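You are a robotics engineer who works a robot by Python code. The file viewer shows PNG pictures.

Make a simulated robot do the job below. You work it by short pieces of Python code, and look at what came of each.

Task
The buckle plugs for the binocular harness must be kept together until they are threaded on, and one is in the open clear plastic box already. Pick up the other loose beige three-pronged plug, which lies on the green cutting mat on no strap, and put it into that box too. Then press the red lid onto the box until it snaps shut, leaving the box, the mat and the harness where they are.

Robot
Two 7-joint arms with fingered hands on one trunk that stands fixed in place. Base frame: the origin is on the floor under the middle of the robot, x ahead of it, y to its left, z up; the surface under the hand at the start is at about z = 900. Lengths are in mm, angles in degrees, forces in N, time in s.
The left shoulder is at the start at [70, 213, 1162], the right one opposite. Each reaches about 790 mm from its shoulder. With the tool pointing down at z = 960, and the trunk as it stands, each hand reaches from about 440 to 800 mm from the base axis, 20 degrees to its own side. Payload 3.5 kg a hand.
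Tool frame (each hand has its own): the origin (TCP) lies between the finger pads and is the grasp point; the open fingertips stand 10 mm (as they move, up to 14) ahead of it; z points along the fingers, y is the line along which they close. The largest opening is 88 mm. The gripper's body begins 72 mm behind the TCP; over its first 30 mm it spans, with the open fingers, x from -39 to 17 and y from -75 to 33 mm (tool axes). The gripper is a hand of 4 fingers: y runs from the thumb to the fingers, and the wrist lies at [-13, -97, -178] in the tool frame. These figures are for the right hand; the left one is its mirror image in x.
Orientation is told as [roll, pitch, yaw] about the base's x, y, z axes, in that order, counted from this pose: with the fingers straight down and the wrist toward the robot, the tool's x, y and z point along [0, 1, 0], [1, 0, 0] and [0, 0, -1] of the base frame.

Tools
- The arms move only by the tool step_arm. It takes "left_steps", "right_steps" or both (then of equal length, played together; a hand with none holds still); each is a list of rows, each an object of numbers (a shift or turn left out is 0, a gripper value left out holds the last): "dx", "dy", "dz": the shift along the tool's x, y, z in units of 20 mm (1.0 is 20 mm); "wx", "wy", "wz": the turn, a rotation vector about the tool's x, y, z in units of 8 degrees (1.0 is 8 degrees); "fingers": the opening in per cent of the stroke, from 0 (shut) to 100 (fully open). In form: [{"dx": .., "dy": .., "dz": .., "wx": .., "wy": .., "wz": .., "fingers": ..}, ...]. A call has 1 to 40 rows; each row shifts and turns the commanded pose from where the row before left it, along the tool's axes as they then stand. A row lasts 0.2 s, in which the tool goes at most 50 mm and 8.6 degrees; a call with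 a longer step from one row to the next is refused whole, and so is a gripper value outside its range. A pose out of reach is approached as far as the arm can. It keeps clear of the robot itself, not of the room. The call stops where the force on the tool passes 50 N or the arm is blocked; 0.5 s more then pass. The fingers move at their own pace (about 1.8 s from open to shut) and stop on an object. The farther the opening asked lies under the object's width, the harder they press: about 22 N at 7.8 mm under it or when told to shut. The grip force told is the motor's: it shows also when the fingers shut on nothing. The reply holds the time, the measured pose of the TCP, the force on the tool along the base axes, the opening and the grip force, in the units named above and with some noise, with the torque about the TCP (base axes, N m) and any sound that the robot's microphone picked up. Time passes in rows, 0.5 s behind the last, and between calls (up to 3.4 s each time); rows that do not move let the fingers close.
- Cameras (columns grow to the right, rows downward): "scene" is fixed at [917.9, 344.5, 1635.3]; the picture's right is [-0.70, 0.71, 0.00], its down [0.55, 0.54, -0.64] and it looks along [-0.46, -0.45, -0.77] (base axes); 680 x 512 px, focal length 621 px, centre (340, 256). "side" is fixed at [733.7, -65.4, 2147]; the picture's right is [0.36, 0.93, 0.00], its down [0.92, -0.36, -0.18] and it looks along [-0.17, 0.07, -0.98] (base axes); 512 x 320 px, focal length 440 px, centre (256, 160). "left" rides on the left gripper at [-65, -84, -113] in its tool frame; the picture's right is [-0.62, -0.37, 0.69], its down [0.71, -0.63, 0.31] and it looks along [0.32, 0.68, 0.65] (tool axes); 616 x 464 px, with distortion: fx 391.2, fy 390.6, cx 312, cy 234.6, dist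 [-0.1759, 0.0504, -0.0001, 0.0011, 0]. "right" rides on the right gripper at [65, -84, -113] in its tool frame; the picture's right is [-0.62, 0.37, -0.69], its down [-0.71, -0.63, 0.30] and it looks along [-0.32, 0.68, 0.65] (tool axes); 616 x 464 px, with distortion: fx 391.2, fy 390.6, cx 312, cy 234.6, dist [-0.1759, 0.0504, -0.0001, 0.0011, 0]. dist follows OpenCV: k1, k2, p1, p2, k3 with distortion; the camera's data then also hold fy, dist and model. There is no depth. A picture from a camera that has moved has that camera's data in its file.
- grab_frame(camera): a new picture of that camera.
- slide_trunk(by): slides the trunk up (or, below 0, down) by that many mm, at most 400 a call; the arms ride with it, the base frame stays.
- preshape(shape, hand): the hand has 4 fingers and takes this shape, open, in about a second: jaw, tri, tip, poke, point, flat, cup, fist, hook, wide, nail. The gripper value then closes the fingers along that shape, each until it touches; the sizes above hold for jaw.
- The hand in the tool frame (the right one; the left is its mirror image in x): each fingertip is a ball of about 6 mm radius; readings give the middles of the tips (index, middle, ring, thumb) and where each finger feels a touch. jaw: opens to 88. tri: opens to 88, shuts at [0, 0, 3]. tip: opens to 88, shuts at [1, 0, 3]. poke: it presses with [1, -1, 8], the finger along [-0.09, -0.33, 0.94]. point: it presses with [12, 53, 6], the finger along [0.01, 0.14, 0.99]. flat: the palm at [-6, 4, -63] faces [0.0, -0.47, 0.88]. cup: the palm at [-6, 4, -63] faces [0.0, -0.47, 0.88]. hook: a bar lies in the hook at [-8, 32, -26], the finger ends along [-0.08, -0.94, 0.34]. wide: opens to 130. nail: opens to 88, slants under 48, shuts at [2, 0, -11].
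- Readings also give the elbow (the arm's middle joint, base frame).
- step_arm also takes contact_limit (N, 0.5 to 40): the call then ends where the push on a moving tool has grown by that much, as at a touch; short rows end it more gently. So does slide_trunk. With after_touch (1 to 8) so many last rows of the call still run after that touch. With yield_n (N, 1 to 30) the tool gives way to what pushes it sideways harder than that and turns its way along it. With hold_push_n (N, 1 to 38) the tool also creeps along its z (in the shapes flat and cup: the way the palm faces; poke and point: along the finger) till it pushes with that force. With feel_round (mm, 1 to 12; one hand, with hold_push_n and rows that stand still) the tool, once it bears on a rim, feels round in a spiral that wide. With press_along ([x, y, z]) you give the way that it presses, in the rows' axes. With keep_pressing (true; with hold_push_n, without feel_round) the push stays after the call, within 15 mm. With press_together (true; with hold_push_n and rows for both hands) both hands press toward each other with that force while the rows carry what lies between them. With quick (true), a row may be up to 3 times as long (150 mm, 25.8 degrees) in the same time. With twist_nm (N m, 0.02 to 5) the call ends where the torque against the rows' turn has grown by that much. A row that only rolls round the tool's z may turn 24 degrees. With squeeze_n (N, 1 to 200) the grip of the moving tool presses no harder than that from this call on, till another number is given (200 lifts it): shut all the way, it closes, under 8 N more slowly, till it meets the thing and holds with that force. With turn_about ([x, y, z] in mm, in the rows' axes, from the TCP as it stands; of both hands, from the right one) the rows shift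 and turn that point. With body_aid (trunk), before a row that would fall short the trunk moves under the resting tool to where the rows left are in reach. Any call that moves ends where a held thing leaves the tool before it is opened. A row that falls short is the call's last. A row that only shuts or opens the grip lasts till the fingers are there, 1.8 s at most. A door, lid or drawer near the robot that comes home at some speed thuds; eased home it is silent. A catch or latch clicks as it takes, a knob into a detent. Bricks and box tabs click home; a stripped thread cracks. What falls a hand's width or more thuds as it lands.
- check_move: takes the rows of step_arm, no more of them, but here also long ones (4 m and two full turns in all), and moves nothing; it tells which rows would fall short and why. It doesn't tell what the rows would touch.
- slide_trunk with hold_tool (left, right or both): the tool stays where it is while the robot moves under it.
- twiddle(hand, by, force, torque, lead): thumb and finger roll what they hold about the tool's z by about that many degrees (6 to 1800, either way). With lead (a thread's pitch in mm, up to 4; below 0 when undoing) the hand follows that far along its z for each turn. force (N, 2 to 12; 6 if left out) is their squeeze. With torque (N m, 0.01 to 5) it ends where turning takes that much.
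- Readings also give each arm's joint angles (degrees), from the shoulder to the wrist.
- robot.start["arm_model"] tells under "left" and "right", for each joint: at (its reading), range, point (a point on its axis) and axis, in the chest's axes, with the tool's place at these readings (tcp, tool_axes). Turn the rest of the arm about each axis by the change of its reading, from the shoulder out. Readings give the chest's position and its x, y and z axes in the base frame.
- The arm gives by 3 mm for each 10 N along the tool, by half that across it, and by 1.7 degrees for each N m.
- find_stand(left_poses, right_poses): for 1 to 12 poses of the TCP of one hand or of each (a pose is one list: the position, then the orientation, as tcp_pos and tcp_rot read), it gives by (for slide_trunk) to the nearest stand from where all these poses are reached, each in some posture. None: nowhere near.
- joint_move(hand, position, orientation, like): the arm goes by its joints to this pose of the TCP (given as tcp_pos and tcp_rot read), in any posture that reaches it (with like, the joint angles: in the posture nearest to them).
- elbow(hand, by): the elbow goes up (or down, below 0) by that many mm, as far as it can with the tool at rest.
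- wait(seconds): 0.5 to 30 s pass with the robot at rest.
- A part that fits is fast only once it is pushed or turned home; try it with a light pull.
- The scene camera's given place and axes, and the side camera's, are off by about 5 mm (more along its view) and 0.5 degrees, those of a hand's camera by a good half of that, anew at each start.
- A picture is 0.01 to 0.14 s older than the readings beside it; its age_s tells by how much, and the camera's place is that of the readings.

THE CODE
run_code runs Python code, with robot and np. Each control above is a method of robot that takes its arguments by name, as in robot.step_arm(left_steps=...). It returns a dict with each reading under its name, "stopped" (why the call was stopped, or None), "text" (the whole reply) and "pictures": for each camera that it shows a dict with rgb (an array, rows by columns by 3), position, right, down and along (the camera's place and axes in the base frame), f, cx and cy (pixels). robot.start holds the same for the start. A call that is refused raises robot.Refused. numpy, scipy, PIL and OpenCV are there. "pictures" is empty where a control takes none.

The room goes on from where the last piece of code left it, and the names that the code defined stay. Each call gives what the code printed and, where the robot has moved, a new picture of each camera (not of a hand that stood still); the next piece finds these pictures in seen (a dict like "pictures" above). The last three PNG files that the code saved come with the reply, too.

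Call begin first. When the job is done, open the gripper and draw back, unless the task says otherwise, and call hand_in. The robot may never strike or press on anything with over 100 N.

Request:
begin()

```text
The code runs in /workdir/runs/start0.
t: 0.0
left_tcp_pos: [498.0, 262.7, 1196.0]
left_tcp_rot: [0.0, 0.1, 0.0]
left_force: [0.5, -0.1, 0.0]
left_wrist_torque: [0.0, 0.03, 0.03]
left_finger_gap: 87.5
left_grip_force: 0.1
left_shape: jaw
left_fingertips: [[-4.9, 49.0, 1.8], [9.7, 50.1, 3.4], [22.8, 50.0, 0.4], [0.3, -49.4, 0.8]]
left_joint angles: [164.3, 39.8, 41.0, 103.1, 61.5, -22.0, -33.3]
left_elbow: [153.4, 389.5, 1385.9]
right_tcp_pos: [528.0, -191.7, 1214.2]
right_tcp_rot: [0.0, 0.1, 0.0]
right_force: [0.1, 0.0, -0.6]
right_wrist_torque: [-0.01, 0.0, 0.0]
right_finger_gap: 87.6
right_grip_force: 0.2
right_shape: jaw
right_fingertips: [[4.7, 49.1, 2.4], [-9.0, 50.3, 2.3], [-23.0, 49.9, -0.2], [-0.5, -49.9, 1.4]]
right_joint angles: [158.8, 26.2, 44.6, 93.9, 58.1, -26.1, -26.3]
right_elbow: [187.5, -326.6, 1412.4]
trunk travel left (down, up): [-725.0, 115.0]
chest position: [2.1, 1.2, 1161.8]
chest axes: [[1.0, -0.0002, -0.0026], [0.0002, 1.0, -0.0003], [0.0026, 0.0003, 1.0]]
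at 0 s; pictures: scene, right, left, side
```

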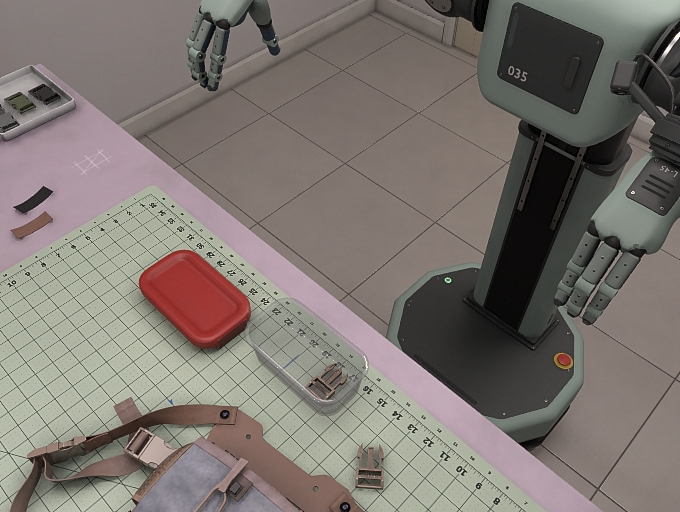

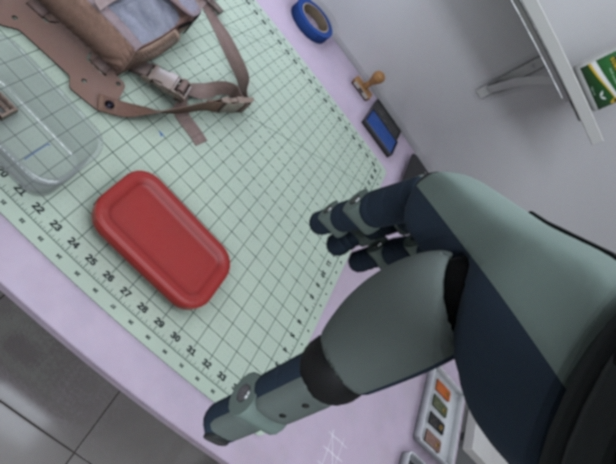

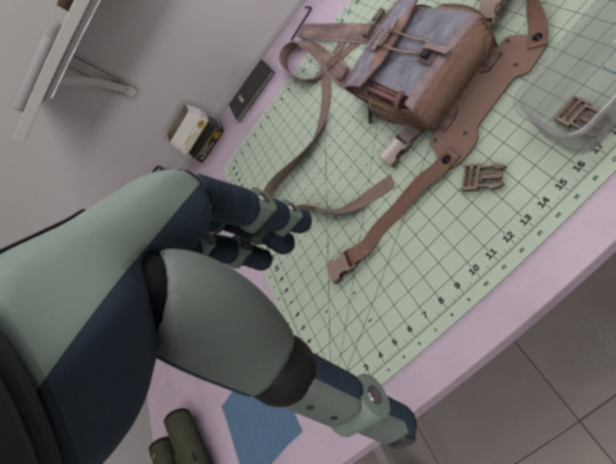

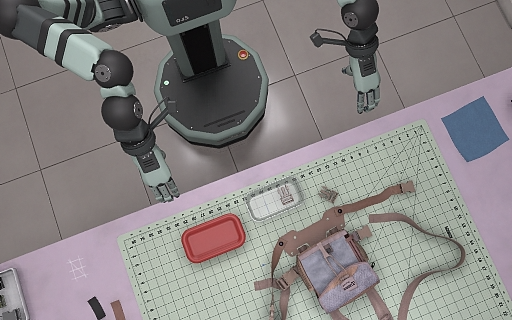

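```python
import numpy as np, cv2
from PIL import Image
print(robot.start.keys())
P=robot.start['pictures']
for k,v in P.items():
    print(k,{a:(b if a!='rgb' else b.shape) for a,b in v.items()})
def crop(pic,x0,y0,x1,y1,s,name):
    im=Image.fromarray(pic['rgb'][y0:y1,x0:x1]).resize(((x1-x0)*s,(y1-y0)*s),Image.BICUBIC); im.save(name)
def ray(pic,u,v):
    fx=pic['f']; fy=pic.get('fy',fx)
    x=(u-pic['cx'])/fx; y=(v-pic['cy'])/fy
    if pic.get('dist') is not None:
        K=np.array([[fx,0,pic['cx']],[0,fy,pic['cy']],[0,0,1.]])
        x,y=cv2.undistortPoints(np.array([[[u,v]]],float),K,np.array(pic['dist'],float))[0,0]
    d=np.array(pic['along'])+x*np.array(pic['right'])+y*np.array(pic['down'])
    return np.array(pic['position'],float),d/np.linalg.norm(d)
def onz(pic,u,v,z):
    o,d=ray(pic,u,v); return o+d*(z-o[2])/d[2]
def proj(pic,p):
    p=np.atleast_2d(np.array(p,float))-np.array(pic['position'])
    c=np.stack([p@np.array(pic['right']),p@np.array(pic['down']),p@np.array(pic['along'])],1)
    fx=pic['f']; fy=pic.get('fy',fx)
    K=np.array([[fx,0,pic['cx']],[0,fy,pic['cy']],[0,0,1.]])
    d=np.array(pic['dist'],float) if pic.get('dist') is not None else np.zeros(5)
    return cv2.projectPoints(c,np.zeros(3),np.zeros(3),K,d)[0][:,0]
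def tri(obs):
    A=np.zeros((3,3));b=np.zeros(3)
    for pic,u,v in obs:
        o,d=ray(pic,u,v);M=np.eye(3)-np.outer(d,d);A+=M;b+=M@o
    p=np.linalg.solve(A,b)
    return p,[float(np.linalg.norm(np.cross(p-ray(*o)[0],ray(*o)[1]))) for o in obs]
crop(P['scene'],120,230,420,512,4,'a.png')
crop(P['left'],420,20,616,230,5,'b.png')
crop(P['right'],0,20,260,330,4,'c.png')
print(tri([(P['scene'],370,467),(P['left'],483,177),(P['side'],328,194)]))
print(tri([(P['scene'],194,296),(P['right'],161,238),(P['side'],213,238)]))
print(robot.start['arm_model'])
```

```text
dict_keys(['stopped', 'text', 't', 'left_tcp_pos', 'left_tcp_rot', 'left_force', 'left_wrist_torque', 'left_finger_gap', 'left_grip_force', 'left_shape', 'left_fingertips', 'left_joint angles', 'left_elbow', 'right_tcp_pos', 'right_tcp_rot', 'right_force', 'right_wrist_torque', 'right_finger_gap', 'right_grip_force', 'right_shape', 'right_fingertips', 'right_joint angles', 'right_elbow', 'trunk travel left (down, up)', 'chest position', 'chest axes', 'pictures', 'arm_model'])
scene {'position': array([ 917.9,  344.5, 1635.3]), 'right': array([-0.7004,  0.7138,  0.    ]), 'down': array([ 0.5478,  0.5375, -0.6411]), 'along': array([-0.4576, -0.449 , -0.7675]), 'f': 620.7, 'cx': 340.0, 'cy': 256.0, 'age_s': 0.044, 'rgb': (512, 680, 3)}
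right {'position': array([ 443.5, -126.7, 1327.4]), 'right': array([ 0.368 , -0.6204,  0.6926]), 'down': array([-0.6313, -0.7136, -0.3037]), 'along': array([ 0.6826, -0.3255, -0.6543]), 'f': 391.2, 'cx': 312.0, 'cy': 234.6, 'fy': 390.6, 'dist': array([-1.759e-01,  5.040e-02, -1.000e-04,  1.100e-03,  0.000e+00]), 'model': 'radial', 'age_s': 0.038, 'rgb': (464, 616, 3)}
left {'position': array([ 413.4,  197.4, 1308.6]), 'right': array([-0.37  , -0.6201, -0.6919]), 'down': array([-0.6299,  0.7148, -0.3038]), 'along': array([ 0.6829,  0.3234, -0.6549]), 'f': 391.2, 'cx': 312.0, 'cy': 234.6, 'fy': 390.6, 'dist': array([-1.759e-01,  5.040e-02, -1.000e-04,  1.100e-03,  0.000e+00]), 'model': 'radial', 'age_s': 0.039, 'rgb': (464, 616, 3)}
side {'position': array([ 733.7,  -65.4, 2147. ]), 'right': array([0.3648, 0.9311, 0.    ]), 'down': array([ 0.9151, -0.3585, -0.1844]), 'along': array([-0.1717,  0.0673, -0.9828]), 'f': 439.6, 'cx': 256.0, 'cy': 160.0, 'age_s': 0.038, 'rgb': (320, 512, 3)}
(array([685.62883609, 171.12508494, 898.1395895 ]), [3.7723873767101157, 3.628634379567494, 5.279375981516966])
(array([ 682.62412428, -170.44331301,  912.59776841]), [7.20156185947971, 6.060101454508594, 3.8168622488363204])
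{'left': {'at': [164.31, 39.79, 41.02, 103.07, 61.47, -21.99, -33.32], 'range': [[-66.0, 170.0], [-23.0, 147.0], [-147.0, 147.0], [2.0, 144.0], [-84.0, 84.0], [-115.0, 115.0], [-172.0, 172.0]], 'point': [[67.0, 145.0, 0.4], [67.0, 212.5, 0.4], [85.2, 269.1, 66.0], [152.0, 386.7, 224.8], [334.2, 260.5, 253.5], [392.8, 275.3, 213.9], [426.0, 275.3, 170.1]], 'axis': [[0.0, -1.0, -0.0003], [-0.9634, -0.0001, 0.268], [-0.2059, -0.6397, -0.7405], [0.503, 0.5799, -0.6408], [0.3904, 0.5091, 0.7671], [0.4372, -0.8358, 0.3322], [-0.6051, -0.0002, 0.7961]], 'slides': [False, False, False, False, False, False, False], 'tcp': [490.4, 262.8, 36.4], 'tool_axes': [[0.0001, 1.0, 0.0002], [1.0, -0.0001, 0.0042], [0.0042, 0.0002, -1.0]]}, 'right': {'at': [158.76, 26.19, 44.57, 93.88, 58.1, -26.09, -26.28], 'range': [[-66.0, 170.0], [-23.0, 147.0], [-147.0, 147.0], [2.0, 144.0], [-84.0, 84.0], [-115.0, 115.0], [-172.0, 172.0]], 'point': [[67.0, -145.8, 0.3], [67.0, -213.3, 0.3], [95.6, -252.4, 74.4], [184.7, -325.4, 248.2], [362.3, -191.1, 267.1], [424.3, -205.2, 232.7], [457.6, -205.2, 188.9]], 'axis': [[0.0, -1.0, -0.0003], [0.933, 0.0001, -0.3599], [0.323, -0.4416, 0.8371], [-0.5415, 0.6391, 0.5461], [-0.3747, 0.398, -0.8374], [-0.3527, -0.8964, -0.2683], [0.6052, 0.0001, -0.796]], 'slides': [False, False, False, False, False, False, False], 'tcp': [522.0, -192.5, 55.3], 'tool_axes': [[0.0002, 1.0, 0.0003], [1.0, -0.0002, 0.0043], [0.0043, 0.0003, -1.0]]}}
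at 0 s; pictures: a.png, b.png, c.png
```

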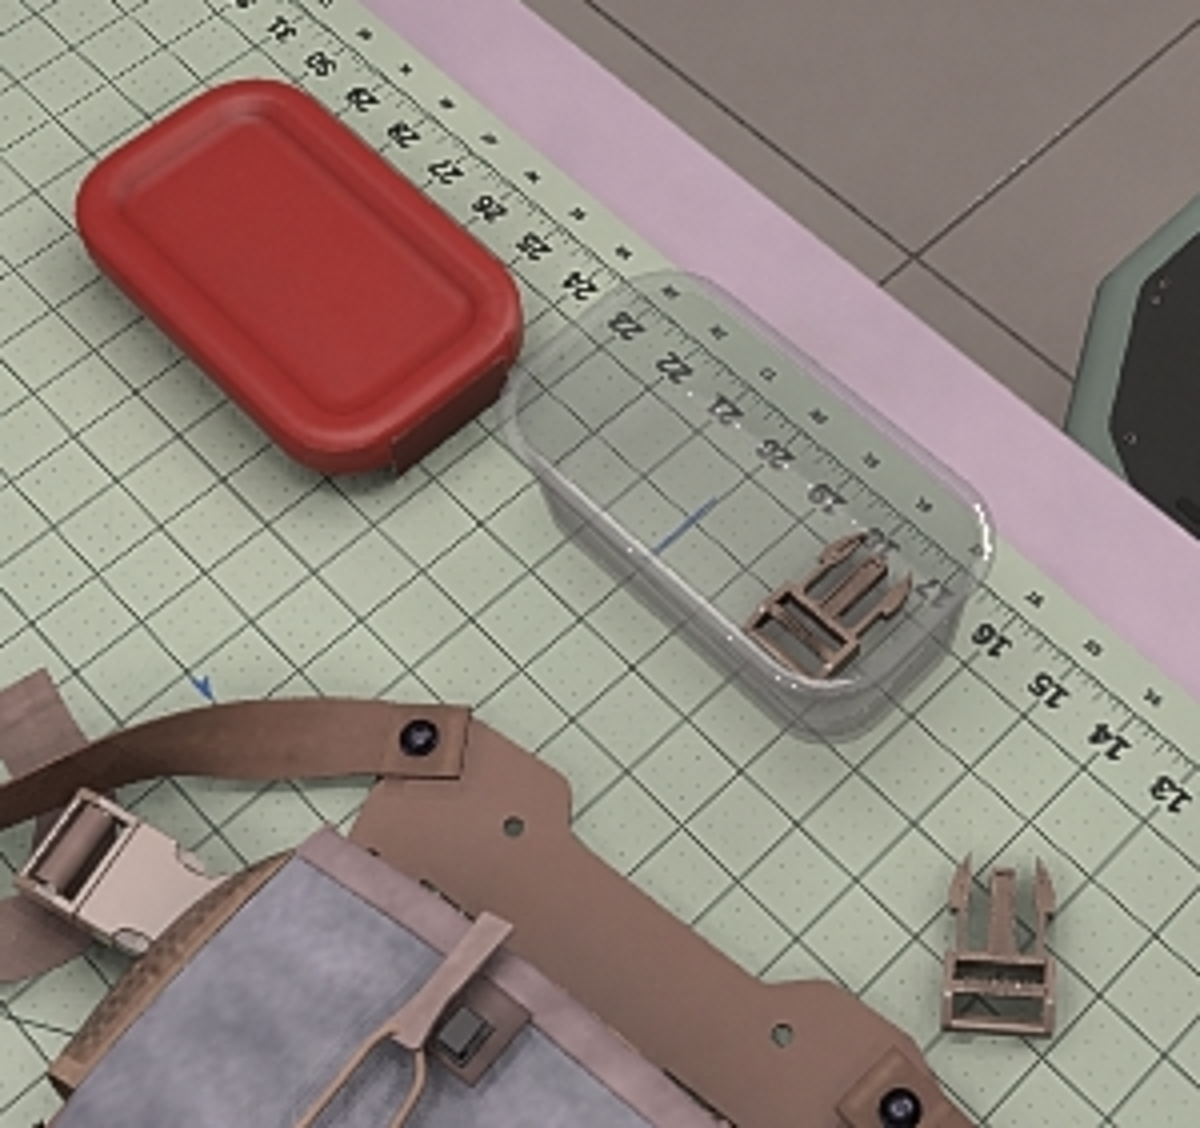

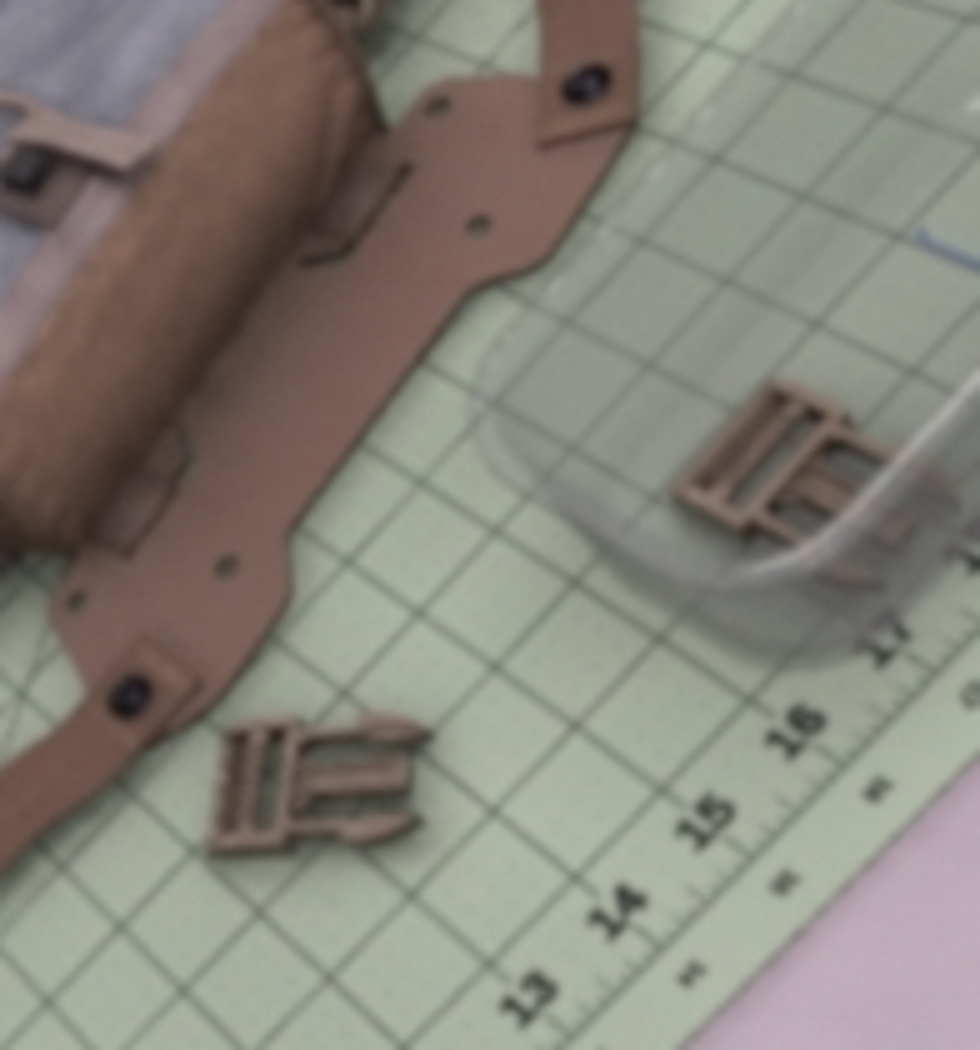

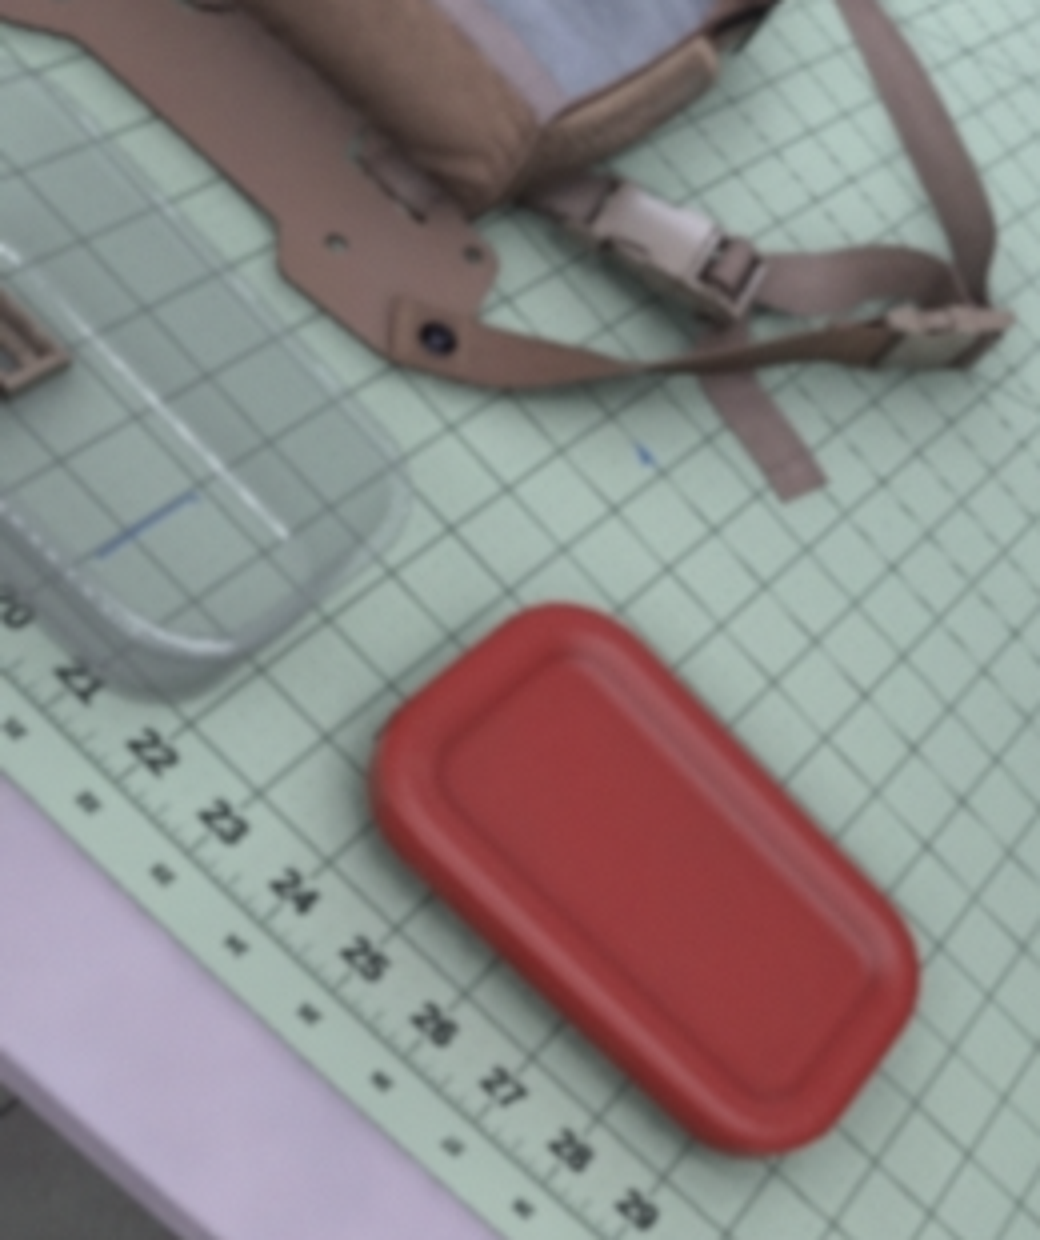

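```python
from scipy.spatial.transform import Rotation as Rot
from PIL import ImageDraw
R0=np.array([[0,1,0],[1,0,0],[0,0,-1.]])
def Rm(rpy): return Rot.from_euler('xyz',rpy,degrees=True).as_matrix()@R0
def rect(pic,z,x0,x1,y0,y1,s=3,grid=20,name=None):
    # picture: columns = +y (to the right), rows = +x (down)
    ys=y0+np.arange(int((y1-y0)*s))/s; xs=x0+np.arange(int((x1-x0)*s))/s
    X,Y=np.meshgrid(xs,ys,indexing='ij')
    p=np.stack([X,Y,np.full_like(X,z)],-1).reshape(-1,3)-np.array(pic['position'])
    a=p@pic['right'];b=p@pic['down'];c=p@pic['along']
    x=a/c;y=b/c
    if pic.get('dist') is not None:
        k1,k2,p1,p2,k3=pic['dist'];r2=x*x+y*y;f=1+k1*r2+k2*r2*r2
        x,y=x*f+2*p1*x*y+p2*(r2+2*x*x),y*f+p1*(r2+2*y*y)+2*p2*x*y
    u=(x*pic['f']+pic['cx']).reshape(X.shape).astype(np.float32);v=(y*pic.get('fy',pic['f'])+pic['cy']).reshape(X.shape).astype(np.float32)
    u[c.reshape(X.shape)<=0]=-1
    arr=cv2.remap(pic['rgb'],u,v,cv2.INTER_CUBIC)
    im=Image.fromarray(arr)
    if grid:
        d=ImageDraw.Draw(im)
        for gx in range(int(np.ceil(x0/grid))*grid,int(x1),grid):
            d.text((2,(gx-x0)*s-5),str(gx),fill=(0,0,255))
            for gy in range(int(np.ceil(y0/grid))*grid,int(y1),grid):
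                cx,cy=(gy-y0)*s,(gx-x0)*s
                d.line([cx-3,cy,cx+3,cy],fill=(0,0,255));d.line([cx,cy-3,cx,cy+3],fill=(0,0,255))
        for gy in range(int(np.ceil(y0/grid))*grid,int(y1),grid):
            d.text(((gy-y0)*s-8,2),str(gy),fill=(0,0,255))
    if name: im.save(name)
    return im
rect(P['scene'],900,560,800,-300,260,2.5,name='a.png')
rect(P['left'],900,560,800,-300,260,2.5,name='b.png')
rect(P['right'],900,560,800,-300,260,2.5,name='c.png')
```

```text
at 0 s; pictures: a.png, b.png, c.png
```

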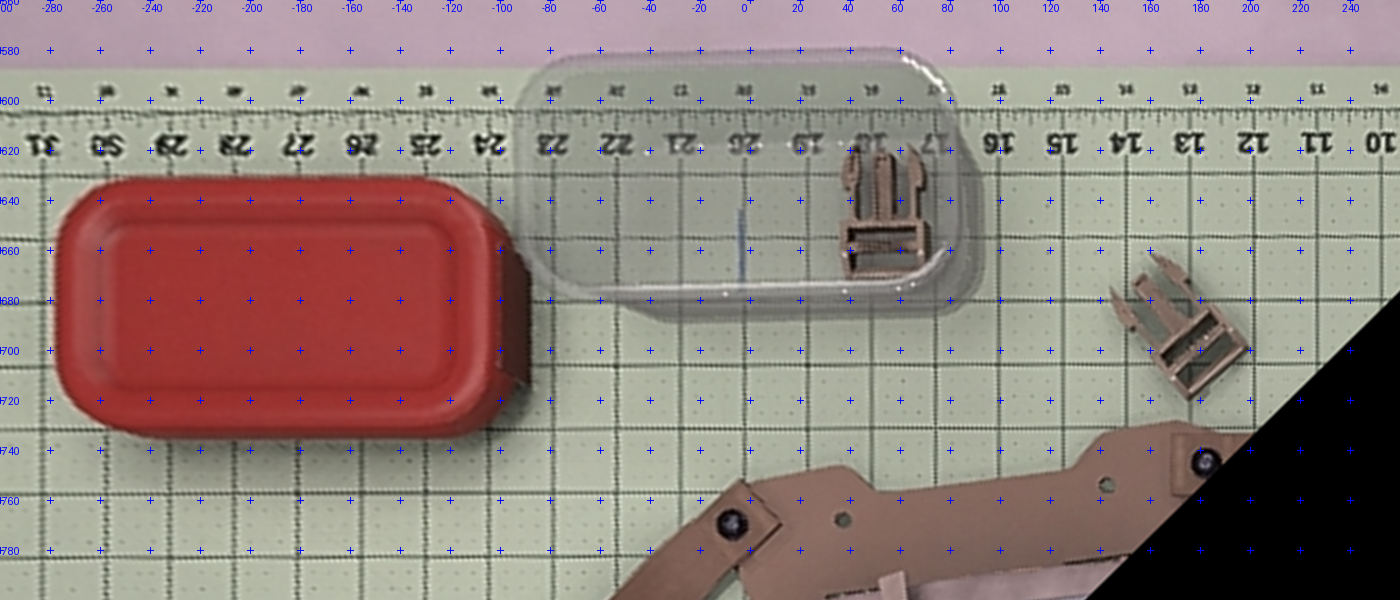

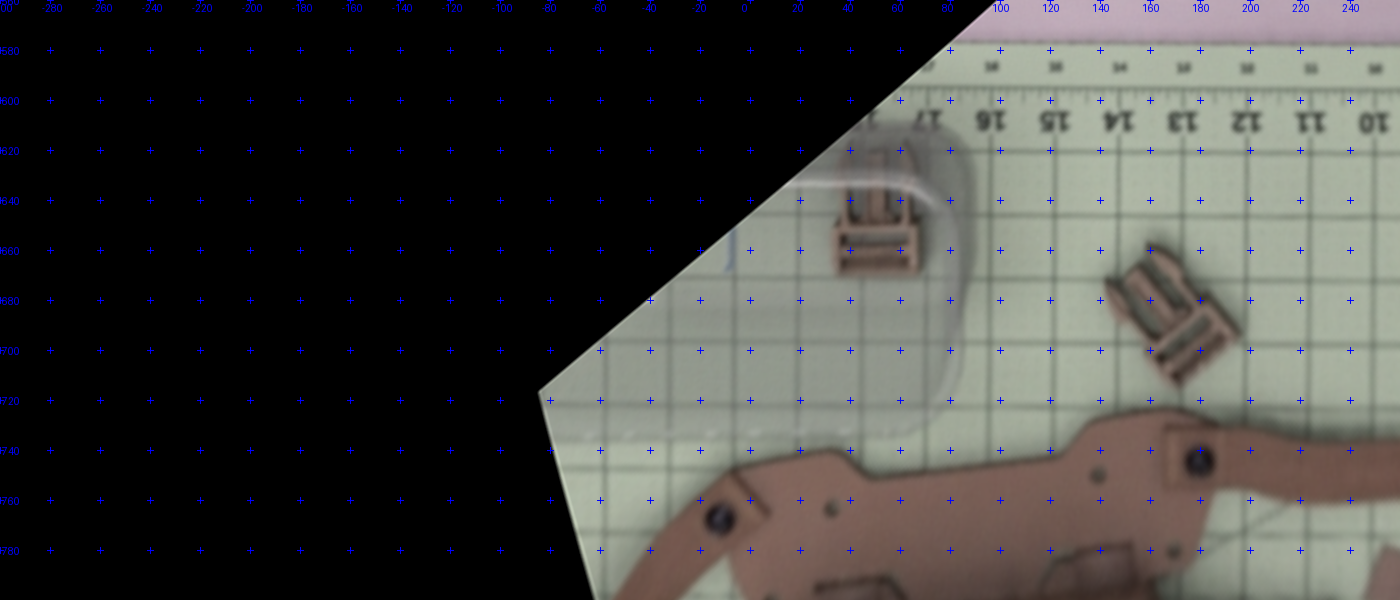

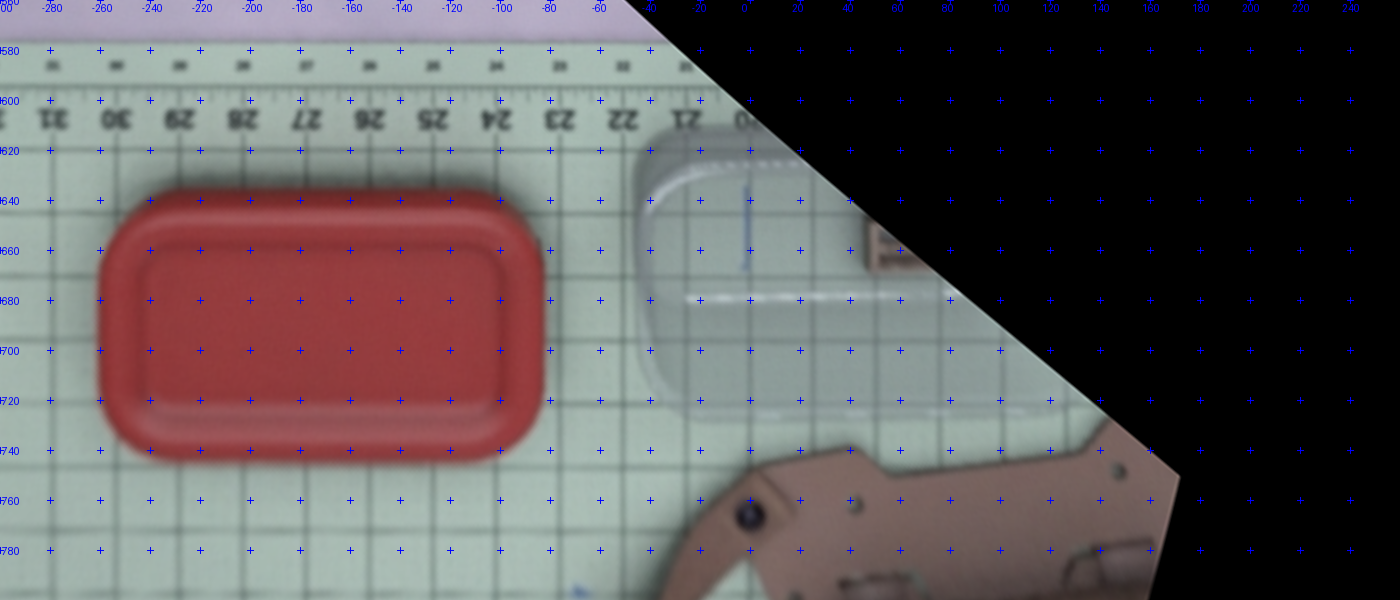

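```python
last=robot.start
def upd(r):
    global last
    last=r; return r
def pose(h): return np.array(last[h+'_tcp_pos'],float),Rm(last[h+'_tcp_rot'])
def mkrows(p0,Ra,p1,Rb,step=30,astep=7,n=None,fingers=None):
    rv=Rot.from_matrix(Ra.T@Rb).as_rotvec()
    if n is None: n=int(max(1,np.ceil(np.linalg.norm(p1-p0)/step),np.ceil(np.degrees(np.linalg.norm(rv))/astep)))
    rows=[];R=Ra.copy()
    for i in range(n):
        d=R.T@(p1-p0)/n/20; w=np.degrees(rv)/n/8
        row=dict(dx=float(d[0]),dy=float(d[1]),dz=float(d[2]),wx=float(w[0]),wy=float(w[1]),wz=float(w[2]))
        if fingers is not None: row['fingers']=fingers
        rows.append(row); R=R@Rot.from_rotvec(rv/n).as_matrix()
    return rows
def show(r,h):
    print('t',r['t'],'stopped',r['stopped'],{k[len(h)+1:]:r[k] for k in r if k.startswith(h+'_') and k[len(h)+1:] in('tcp_pos','tcp_rot','force','wrist_torque','finger_gap','grip_force')})
    for l in r['text'].split('\n'):
        if not l.startswith(('t:','left_','right_','trunk travel','chest')) : print('   >',l)
def goto(h,pos,rpy,step=30,astep=7,fingers=None,check=False,quiet=False,**kw):
    p0,Ra=pose(h); Rb=Rm(rpy) if np.ndim(rpy)==1 else rpy
    rows=mkrows(p0,Ra,np.array(pos,float),Rb,step,astep,fingers=fingers)
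    if check:
        r=robot.check_move(**{h+'_steps':rows}); print(r['text']); return r
    r=upd(robot.step_arm(**{h+'_steps':rows},**kw))
    if not quiet: show(r,h)
    return r
shots=[]
def shot(c):
    r=robot.grab_frame(camera=c); pic=r['pictures'][c]
    if c in('left','right'):
        src=r if c+'_tcp_pos' in r else last
        pic['tcp']=np.array(src[c+'_tcp_pos']);pic['rpy']=np.array(src[c+'_tcp_rot'])
    pic['cam']=c; shots.append(pic); return pic
goto('left',[680,170,1020],[0,0,-52],check=True)
goto('right',[640,-170,1050],[0,0,0],check=True)
print(robot.find_stand(left_poses=[[688,172,900,0,0,-52],[650,0,910,0,0,-90],[650,0,1000,0,0,-90]])['text'])
print(robot.find_stand(right_poses=[[685,-172,905,0,0,0],[650,20,940,0,0,0],[650,20,1000,0,0,0]])['text'])
print(robot.grab_frame(camera='left').keys())
```

```text
every row is in reach
left fingertips at the last pose, as now bent (base frame): [[704.0, 129.0, 1018.0], [716.0, 137.0, 1018.0], [727.0, 145.0, 1021.0], [647.0, 210.0, 1019.0]]
every row is in reach
right fingertips at the last pose, as now bent (base frame): [[688.0, -165.0, 1049.0], [689.0, -179.0, 1048.0], [689.0, -193.0, 1051.0], [589.0, -170.0, 1050.0]]
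by: None
by: 0.0
dict_keys(['stopped', 'text', 'taken', 'pictures'])
at 0 s; pictures: scene, side
```

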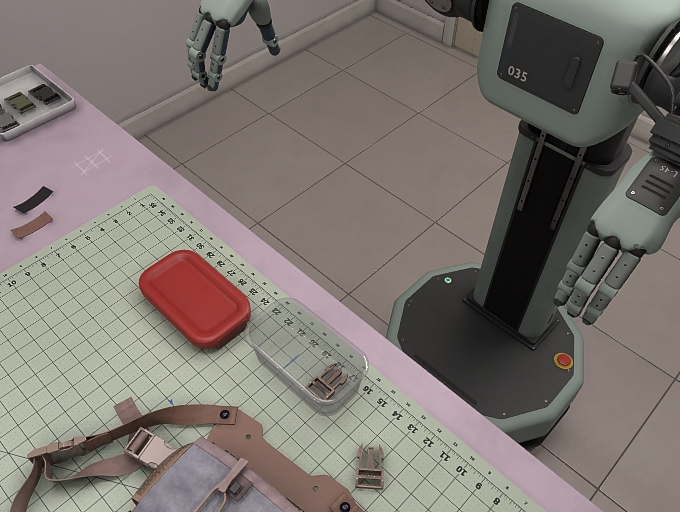

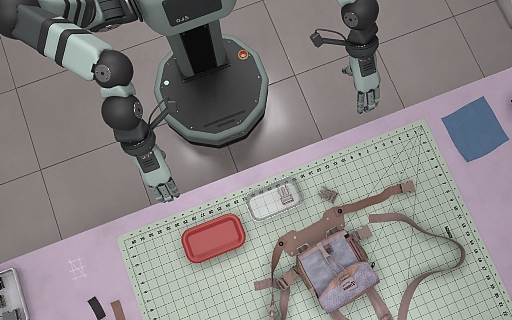

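```python
for ps in [[688,172,900,0,0,-52],[650,0,910,0,0,-90],[650,0,1000,0,0,-90],[650,0,910,0,0,-75],[650,0,1000,0,0,-75],[650,0,910,0,0,-60],[650,0,1000,0,0,-60],[650,0,910,0,0,0]]:
    print(ps,robot.find_stand(left_poses=[ps])['text'])
for c in ('left','right'):
    pic=P[c]; pic['tcp']=np.array(robot.start[c+'_tcp_pos']);pic['rpy']=np.array(robot.start[c+'_tcp_rot']);pic['cam']=c;shots.append(pic)
shot('scene')
goto('left',[660,200,1030],[0,0,-52]); L1=shot('left')
goto('right',[660,-170,1050],[0,0,0]); R1=shot('right')
```

```text
[688, 172, 900, 0, 0, -52] by: None
[650, 0, 910, 0, 0, -90] by: None
[650, 0, 1000, 0, 0, -90] by: None
[650, 0, 910, 0, 0, -75] by: None
[650, 0, 1000, 0, 0, -75] by: None
[650, 0, 910, 0, 0, -60] by: 0.0
[650, 0, 1000, 0, 0, -60] by: 0.0
[650, 0, 910, 0, 0, 0] by: 0.0
t 2.3 stopped None {'tcp_pos': [660.3, 198.8, 1028.8], 'tcp_rot': [0.1, 0.0, -52.0], 'force': [0.8, -0.4, 0.0], 'wrist_torque': [0.04, 0.0, 0.01], 'finger_gap': 87.5, 'grip_force': 0.1}
   > left joints allow a turn about the tool's z of: [20.0, -100.0]
t 5.2 stopped None {'tcp_pos': [656.9, -170.6, 1051.7], 'tcp_rot': [0.0, 0.1, 0.0], 'force': [0.4, 0.2, 0.0], 'wrist_torque': [-0.01, 0.02, -0.02], 'finger_gap': 87.6, 'grip_force': 0.1}
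   > right joints allow a turn about the tool's z of: [50.0, -80.0]
at 5 s; pictures: scene, right, left, side
```

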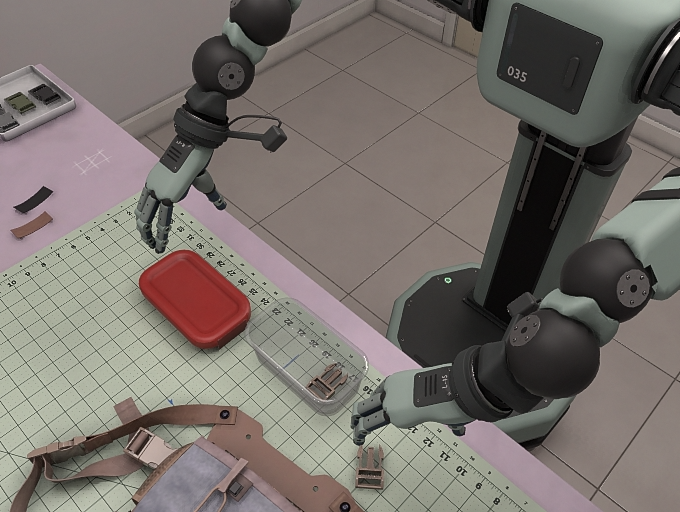

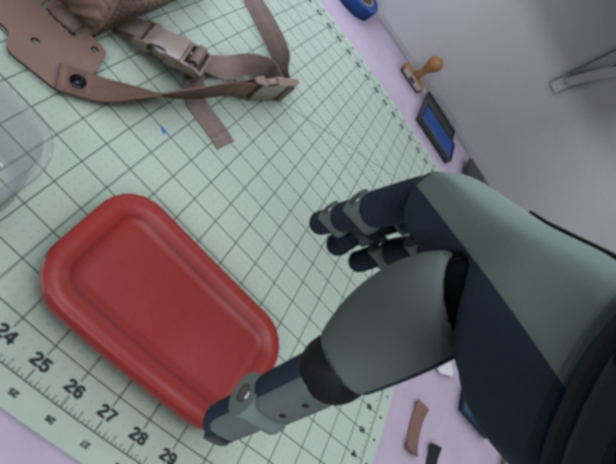

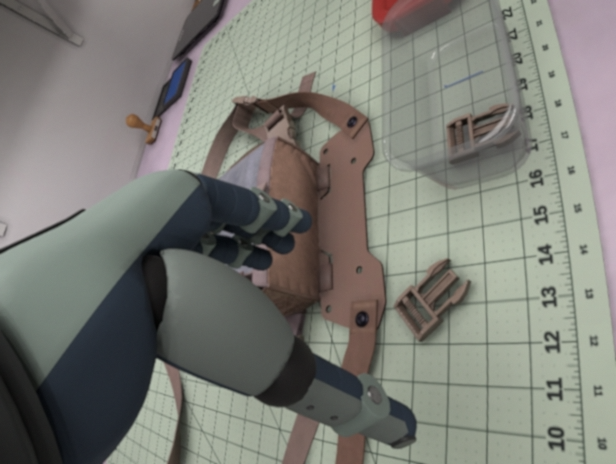

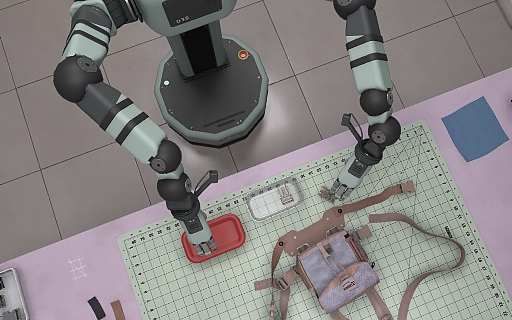

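```python
for ps in [[688,172,900,0,0,-52],[688,172,915,0,0,-52],[688,172,900,0,0,-40],[688,172,900,0,0,38]]:
    print(ps,robot.find_stand(left_poses=[ps])['text'])
goto('left',[688,172,900],[0,0,-52],check=True)
goto('left',[650,0,905],[0,0,-60],check=True)
goto('left',[650,0,905],[0,0,-75],check=True)
print(last['text'])
rect(L1,900,560,800,-120,260,3,name='a.png')
rect(R1,900,560,800,-300,80,3,name='b.png')
```

```text
[688, 172, 900, 0, 0, -52] by: None
[688, 172, 915, 0, 0, -52] by: None
[688, 172, 900, 0, 0, -40] by: -100.0
[688, 172, 900, 0, 0, 38] by: -100.0
every row is in reach
left fingertips at the last pose, as now bent (base frame): [[711.0, 129.0, 898.0], [723.0, 137.0, 897.0], [734.0, 145.0, 900.0], [654.0, 210.0, 899.0]]
every row is in reach
left fingertips at the last pose, as now bent (base frame): [[667.0, -46.0, 903.0], [680.0, -40.0, 902.0], [692.0, -33.0, 905.0], [622.0, 42.0, 904.0]]
every row is in reach
left fingertips at the last pose, as now bent (base frame): [[655.0, -50.0, 903.0], [669.0, -47.0, 902.0], [683.0, -43.0, 905.0], [634.0, 47.0, 904.0]]
t: 5.2
left_tcp_pos: [660.8, 201.9, 1030.3]
left_tcp_rot: [0.0, 0.0, -52.1]
left_force: [0.2, -0.1, 1.1]
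left_wrist_torque: [-0.01, 0.02, 0.06]
left_finger_gap: 87.5
left_grip_force: 0.2
left_shape: jaw
left_fingertips: [[-4.9, 49.0, 1.8], [9.7, 50.1, 3.4], [22.8, 50.0, 0.4], [0.3, -49.4, 0.8]]
left_joint angles: [118.3, 25.1, 40.2, 56.8, 21.5, -45.8, -78.7]
left_elbow: [322.9, 320.7, 1273.8]
right_tcp_pos: [656.9, -170.6, 1051.7]
right_tcp_rot: [0.0, 0.1, 0.0]
right_force: [0.4, 0.2, 0.0]
right_wrist_torque: [-0.01, 0.02, -0.02]
right_finger_gap: 87.6
right_grip_force: 0.1
right_shape: jaw
right_fingertips: [[4.7, 49.1, 2.4], [-9.0, 50.3, 2.3], [-23.0, 49.9, -0.2], [-0.5, -49.9, 1.4]]
right_joint angles: [129.1, 16.0, 39.2, 74.4, 41.1, -13.8, -26.2]
right_elbow: [309.6, -276.5, 1328.0]
right joints allow a turn about the tool's z of: [50.0, -80.0]
trunk travel left (down, up): [-725.0, 115.0]
chest position: [5.6, 0.1, 1161.6]
chest axes: [[1.0, 0.0, -0.004], [0.0, 1.0, -0.0003], [0.004, 0.0003, 1.0]]
at 5 s; pictures: scene, side, a.png, b.png
```

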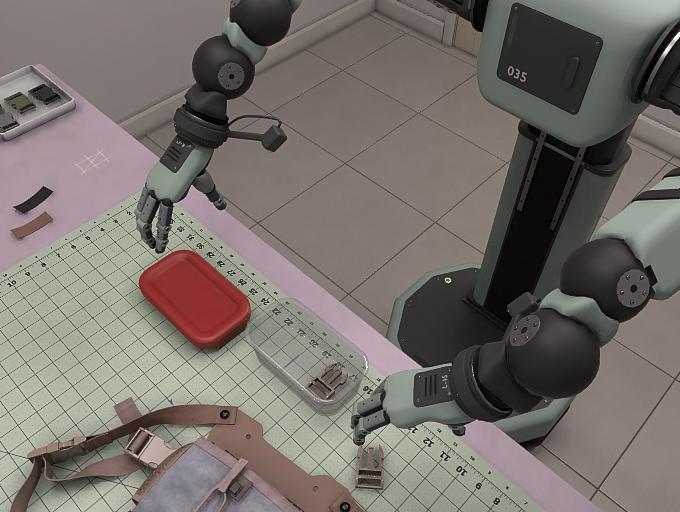

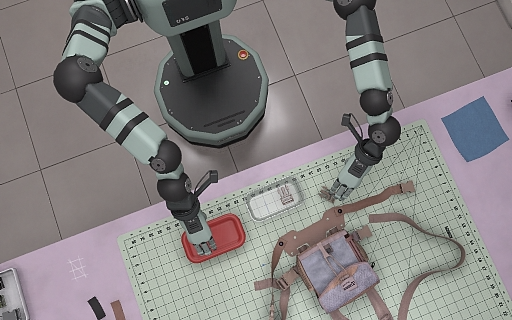

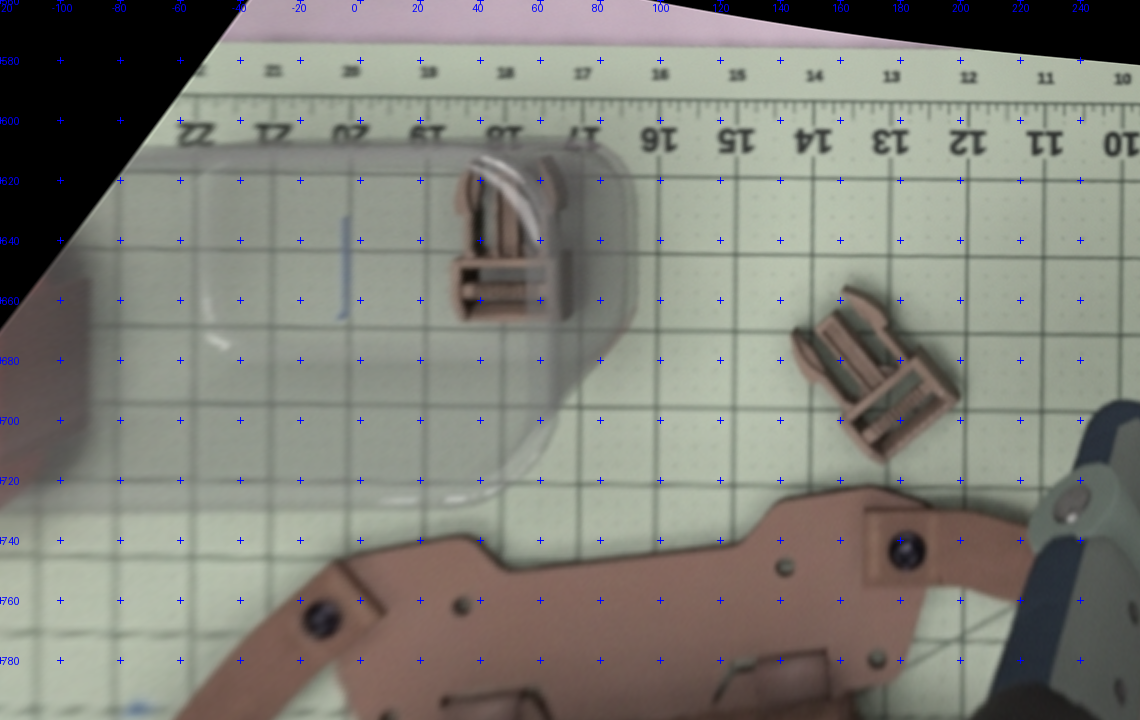

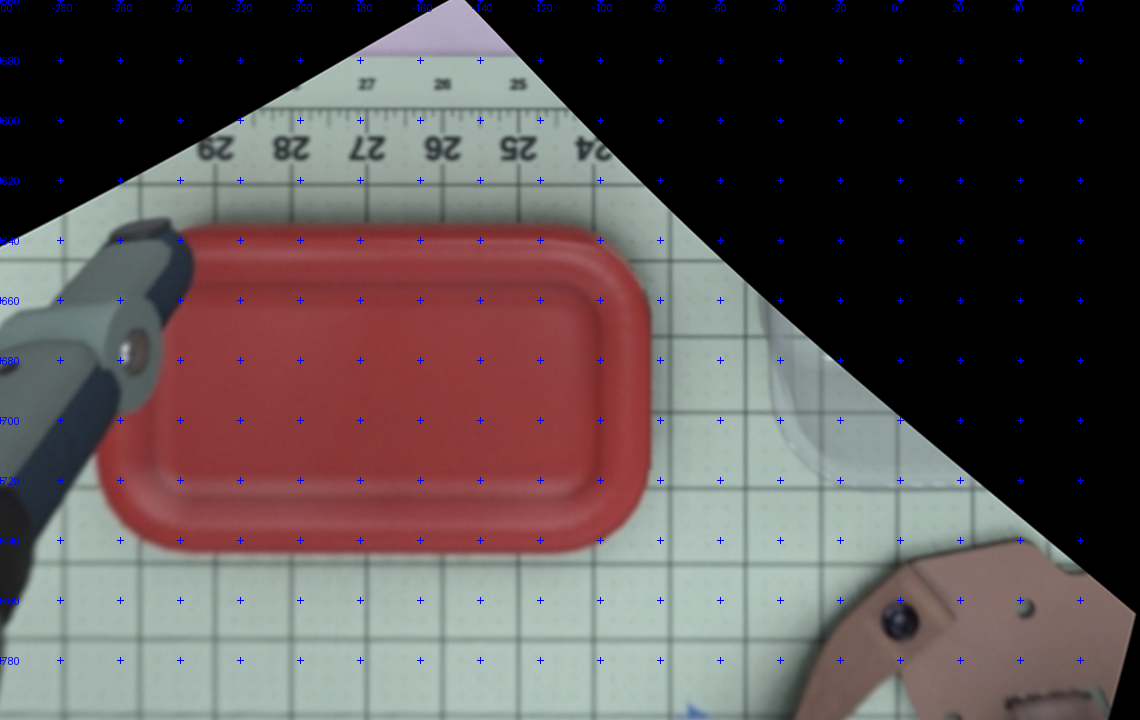

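```python
from scipy.optimize import least_squares
PITCH=25.4
def node(i,j): return np.array([595+PITCH*i,-1-PITCH*(j-20),900.])
def Kd(pic):
    K=np.array([[pic['f'],0,pic['cx']],[0,pic.get('fy',pic['f']),pic['cy']],[0,0,1.]])
    return K,(np.array(pic['dist'],float) if pic.get('dist') is not None else np.zeros(5))
def withpose(pic,Rc,t):
    q=dict(pic);q['position']=np.array(t);q['right']=Rc[:,0].copy();q['down']=Rc[:,1].copy();q['along']=Rc[:,2].copy();return q
def camR(pic):
    M=np.stack([pic['right'],pic['down'],pic['along']],1);U,_,V=np.linalg.svd(M);return U@V
def detect(pic,win):
    s=3;x0,x1,y0,y1=580,900,-400,400
    arr=np.array(rect(pic,900,x0,x1,y0,y1,s,grid=0)).astype(np.float32)
    g=arr[...,1]
    H=7*s;ax=np.arange(-H,H+1)/s
    line=np.exp(-ax**2/(2*0.7**2));T=-(np.maximum(line[:,None],line[None,:])).astype(np.float32)
    C=cv2.matchTemplate(g,T,cv2.TM_CCOEFF_NORMED)
    out=[]
    for i in range(1,11):
        for j in range(5,35):
            p=node(i,j);r=int(round((p[0]-x0)*s))-H;c=int(round((p[1]-y0)*s))-H;w=int(win*s)
            if r-w<0 or c-w<0 or r+w>=C.shape[0] or c+w>=C.shape[1]: continue
            sub=C[r-w:r+w+1,c-w:c+w+1];a,b=np.unravel_index(sub.argmax(),sub.shape)
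            if sub[a,b]<0.68 or a in(0,2*w) or b in(0,2*w): continue
            rr,cc=r-w+a,c-w+b
            if g[rr:rr+2*H,cc:cc+2*H].min()<5: continue
            da=0.5*(sub[a-1,b]-sub[a+1,b])/(sub[a-1,b]-2*sub[a,b]+sub[a+1,b]);db=0.5*(sub[a,b-1]-sub[a,b+1])/(sub[a,b-1]-2*sub[a,b]+sub[a,b+1])
            q=np.array([x0+(rr+da+H)/s,y0+(cc+db+H)/s,900])
            out.append((p,proj(pic,q)[0]))
    return np.array([o[0] for o in out]),np.array([o[1] for o in out])
def calib(pic,win=11.5,verbose=True):
    cur=pic
    for w in (win,4,2):
        X,U=detect(cur,w)
        Rc=camR(cur);t=np.array(cur['position'],float)
        f=lambda z:(proj(withpose(pic,Rot.from_rotvec(z[:3]/300).as_matrix()@Rc,t+z[3:]),X)-U).ravel()
        r=least_squares(f,np.zeros(6),loss='soft_l1',f_scale=0.3,diff_step=None,x_scale=1.)
        cur=withpose(pic,Rot.from_rotvec(r.x[:3]/300).as_matrix()@Rc,t+r.x[3:])
    e=np.linalg.norm(r.fun.reshape(-1,2),axis=1)
    cur['X']=X[e<1];cur['U']=U[e<1];cur['raw']=pic
    if verbose: print(pic.get('cam'),'n',len(X),'med',np.median(e).round(2),'dpos',(cur['position']-pic['position']).round(1),'drot',np.degrees(Rot.from_matrix(camR(cur)@camR(pic).T).as_rotvec()).round(2))
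    return cur
cal=[calib(s) for s in shots]
```

```text
left n 72 med 0.07 dpos [-0.3  0.9 -2.7] drot [ 0.19 -0.12  0.43]
right n 93 med 0.1 dpos [ 1.3 -0.6  1.8] drot [-0.06  0.18  0.02]
scene n 128 med 0.07 dpos [-4.2 -1.6 -2.7] drot [ 0.11  0.36 -0.18]
left n 66 med 0.11 dpos [ 0.6 -1.4 -2.8] drot [ 0.09 -0.12  0.59]
right n 54 med 0.11 dpos [-0.9  0.   1.7] drot [-0.12  0.09  0.01]
at 5 s; pictures: none, as the robot has not moved
```

```python
def hold(h,n=2):
    return upd(robot.step_arm(**{h+'_steps':[{'dx':0}]*n}))
def look(h,pos,rpy):
    r=goto(h,pos,rpy); hold(h,2); p=shot(h); c=calib(p); cal.append(c); return c
L2=look('left',[660,110,1040],[0,0,-45])
L3=look('left',[600,130,1010],[0,0,-5])
L4=look('left',[600,250,1060],[0,0,-30])
R2=look('right',[620,-230,1010],[0,0,-10])
R3=look('right',[660,-110,1040],[0,0,40])
R4=look('right',[620,-60,1040],[0,0,0])
def mont(pics,name,s=1):
    ims=[p['rgb'] for p in pics]
    if len(ims)%2: ims.append(np.zeros_like(ims[0]))
    a=np.vstack([np.hstack(ims[i:i+2]) for i in range(0,len(ims),2)])
    Image.fromarray(a).resize((int(a.shape[1]*s),int(a.shape[0]*s)),Image.BICUBIC).save(name)
mont([L2,L3,L4,R2,R3,R4],'a.png')
```

```text
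t 6.9 stopped None {'tcp_pos': [660.1, 111.2, 1041.1], 'tcp_rot': [0.3, 0.2, -45.0], 'force': [0.7, -0.3, 0.0], 'wrist_torque': [-0.04, 0.01, -0.01], 'finger_gap': 87.5, 'grip_force': 0.1}
   > left joints allow a turn about the tool's z of: [30.0, -90.0]
left n 72 med 0.08 dpos [ 1.2 -0.8 -2.6] drot [ 0.05 -0.15  0.36]
t 9.0 stopped None {'tcp_pos': [600.0, 128.3, 1009.7], 'tcp_rot': [-0.2, -0.5, -4.9], 'force': [-0.5, -0.1, 0.0], 'wrist_torque': [0.03, -0.02, 0.02], 'finger_gap': 87.5, 'grip_force': 0.1}
   > left joints allow a turn about the tool's z of: [110.0, -70.0]
left n 51 med 0.08 dpos [ 1.2  0.  -2.1] drot [ 0.2  -0.08  0.39]
t 11.7 stopped None {'tcp_pos': [599.2, 250.1, 1058.5], 'tcp_rot': [-0.2, 0.1, -29.9], 'force': [0.4, 0.4, -0.1], 'wrist_torque': [0.06, 0.0, 0.01], 'finger_gap': 87.5, 'grip_force': 0.0}
   > left joints allow a turn about the tool's z of: [80.0, -110.0]
left n 58 med 0.09 dpos [ 0.7 -0.5 -2.1] drot [ 0.18 -0.22  0.33]
t 13.2 stopped None {'tcp_pos': [620.8, -232.6, 1010.7], 'tcp_rot': [0.1, -0.2, -9.9], 'force': [0.2, 0.4, 0.4], 'wrist_torque': [-0.01, 0.02, -0.01], 'finger_gap': 87.6, 'grip_force': 0.1}
   > right joints allow a turn about the tool's z of: [70.0, -110.0]
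right n 57 med 0.08 dpos [0.3 0.  0.4] drot [-0.12  0.17 -0.06]
t 16.0 stopped None {'tcp_pos': [657.8, -110.1, 1039.5], 'tcp_rot': [-0.1, -0.1, 39.8], 'force': [-0.6, -0.3, 0.1], 'wrist_torque': [0.01, -0.01, 0.01], 'finger_gap': 87.6, 'grip_force': 0.0}
   > right joints allow a turn about the tool's z of: [80.0, -40.0]
right n 53 med 0.13 dpos [0.8 1.2 0.2] drot [-0.02  0.1  -0.06]
t 18.3 stopped None {'tcp_pos': [620.6, -57.3, 1040.6], 'tcp_rot': [0.1, 0.2, 0.3], 'force': [0.3, -0.4, -0.5], 'wrist_torque': [0.04, -0.01, 0.02], 'finger_gap': 87.6, 'grip_force': 0.0}
   > right joints allow a turn about the tool's z of: [40.0, -100.0]
right n 52 med 0.12 dpos [ 1.  -0.9  1.1] drot [0.07 0.01 0.03]
at 19 s; pictures: scene, right, left, side, a.png
```

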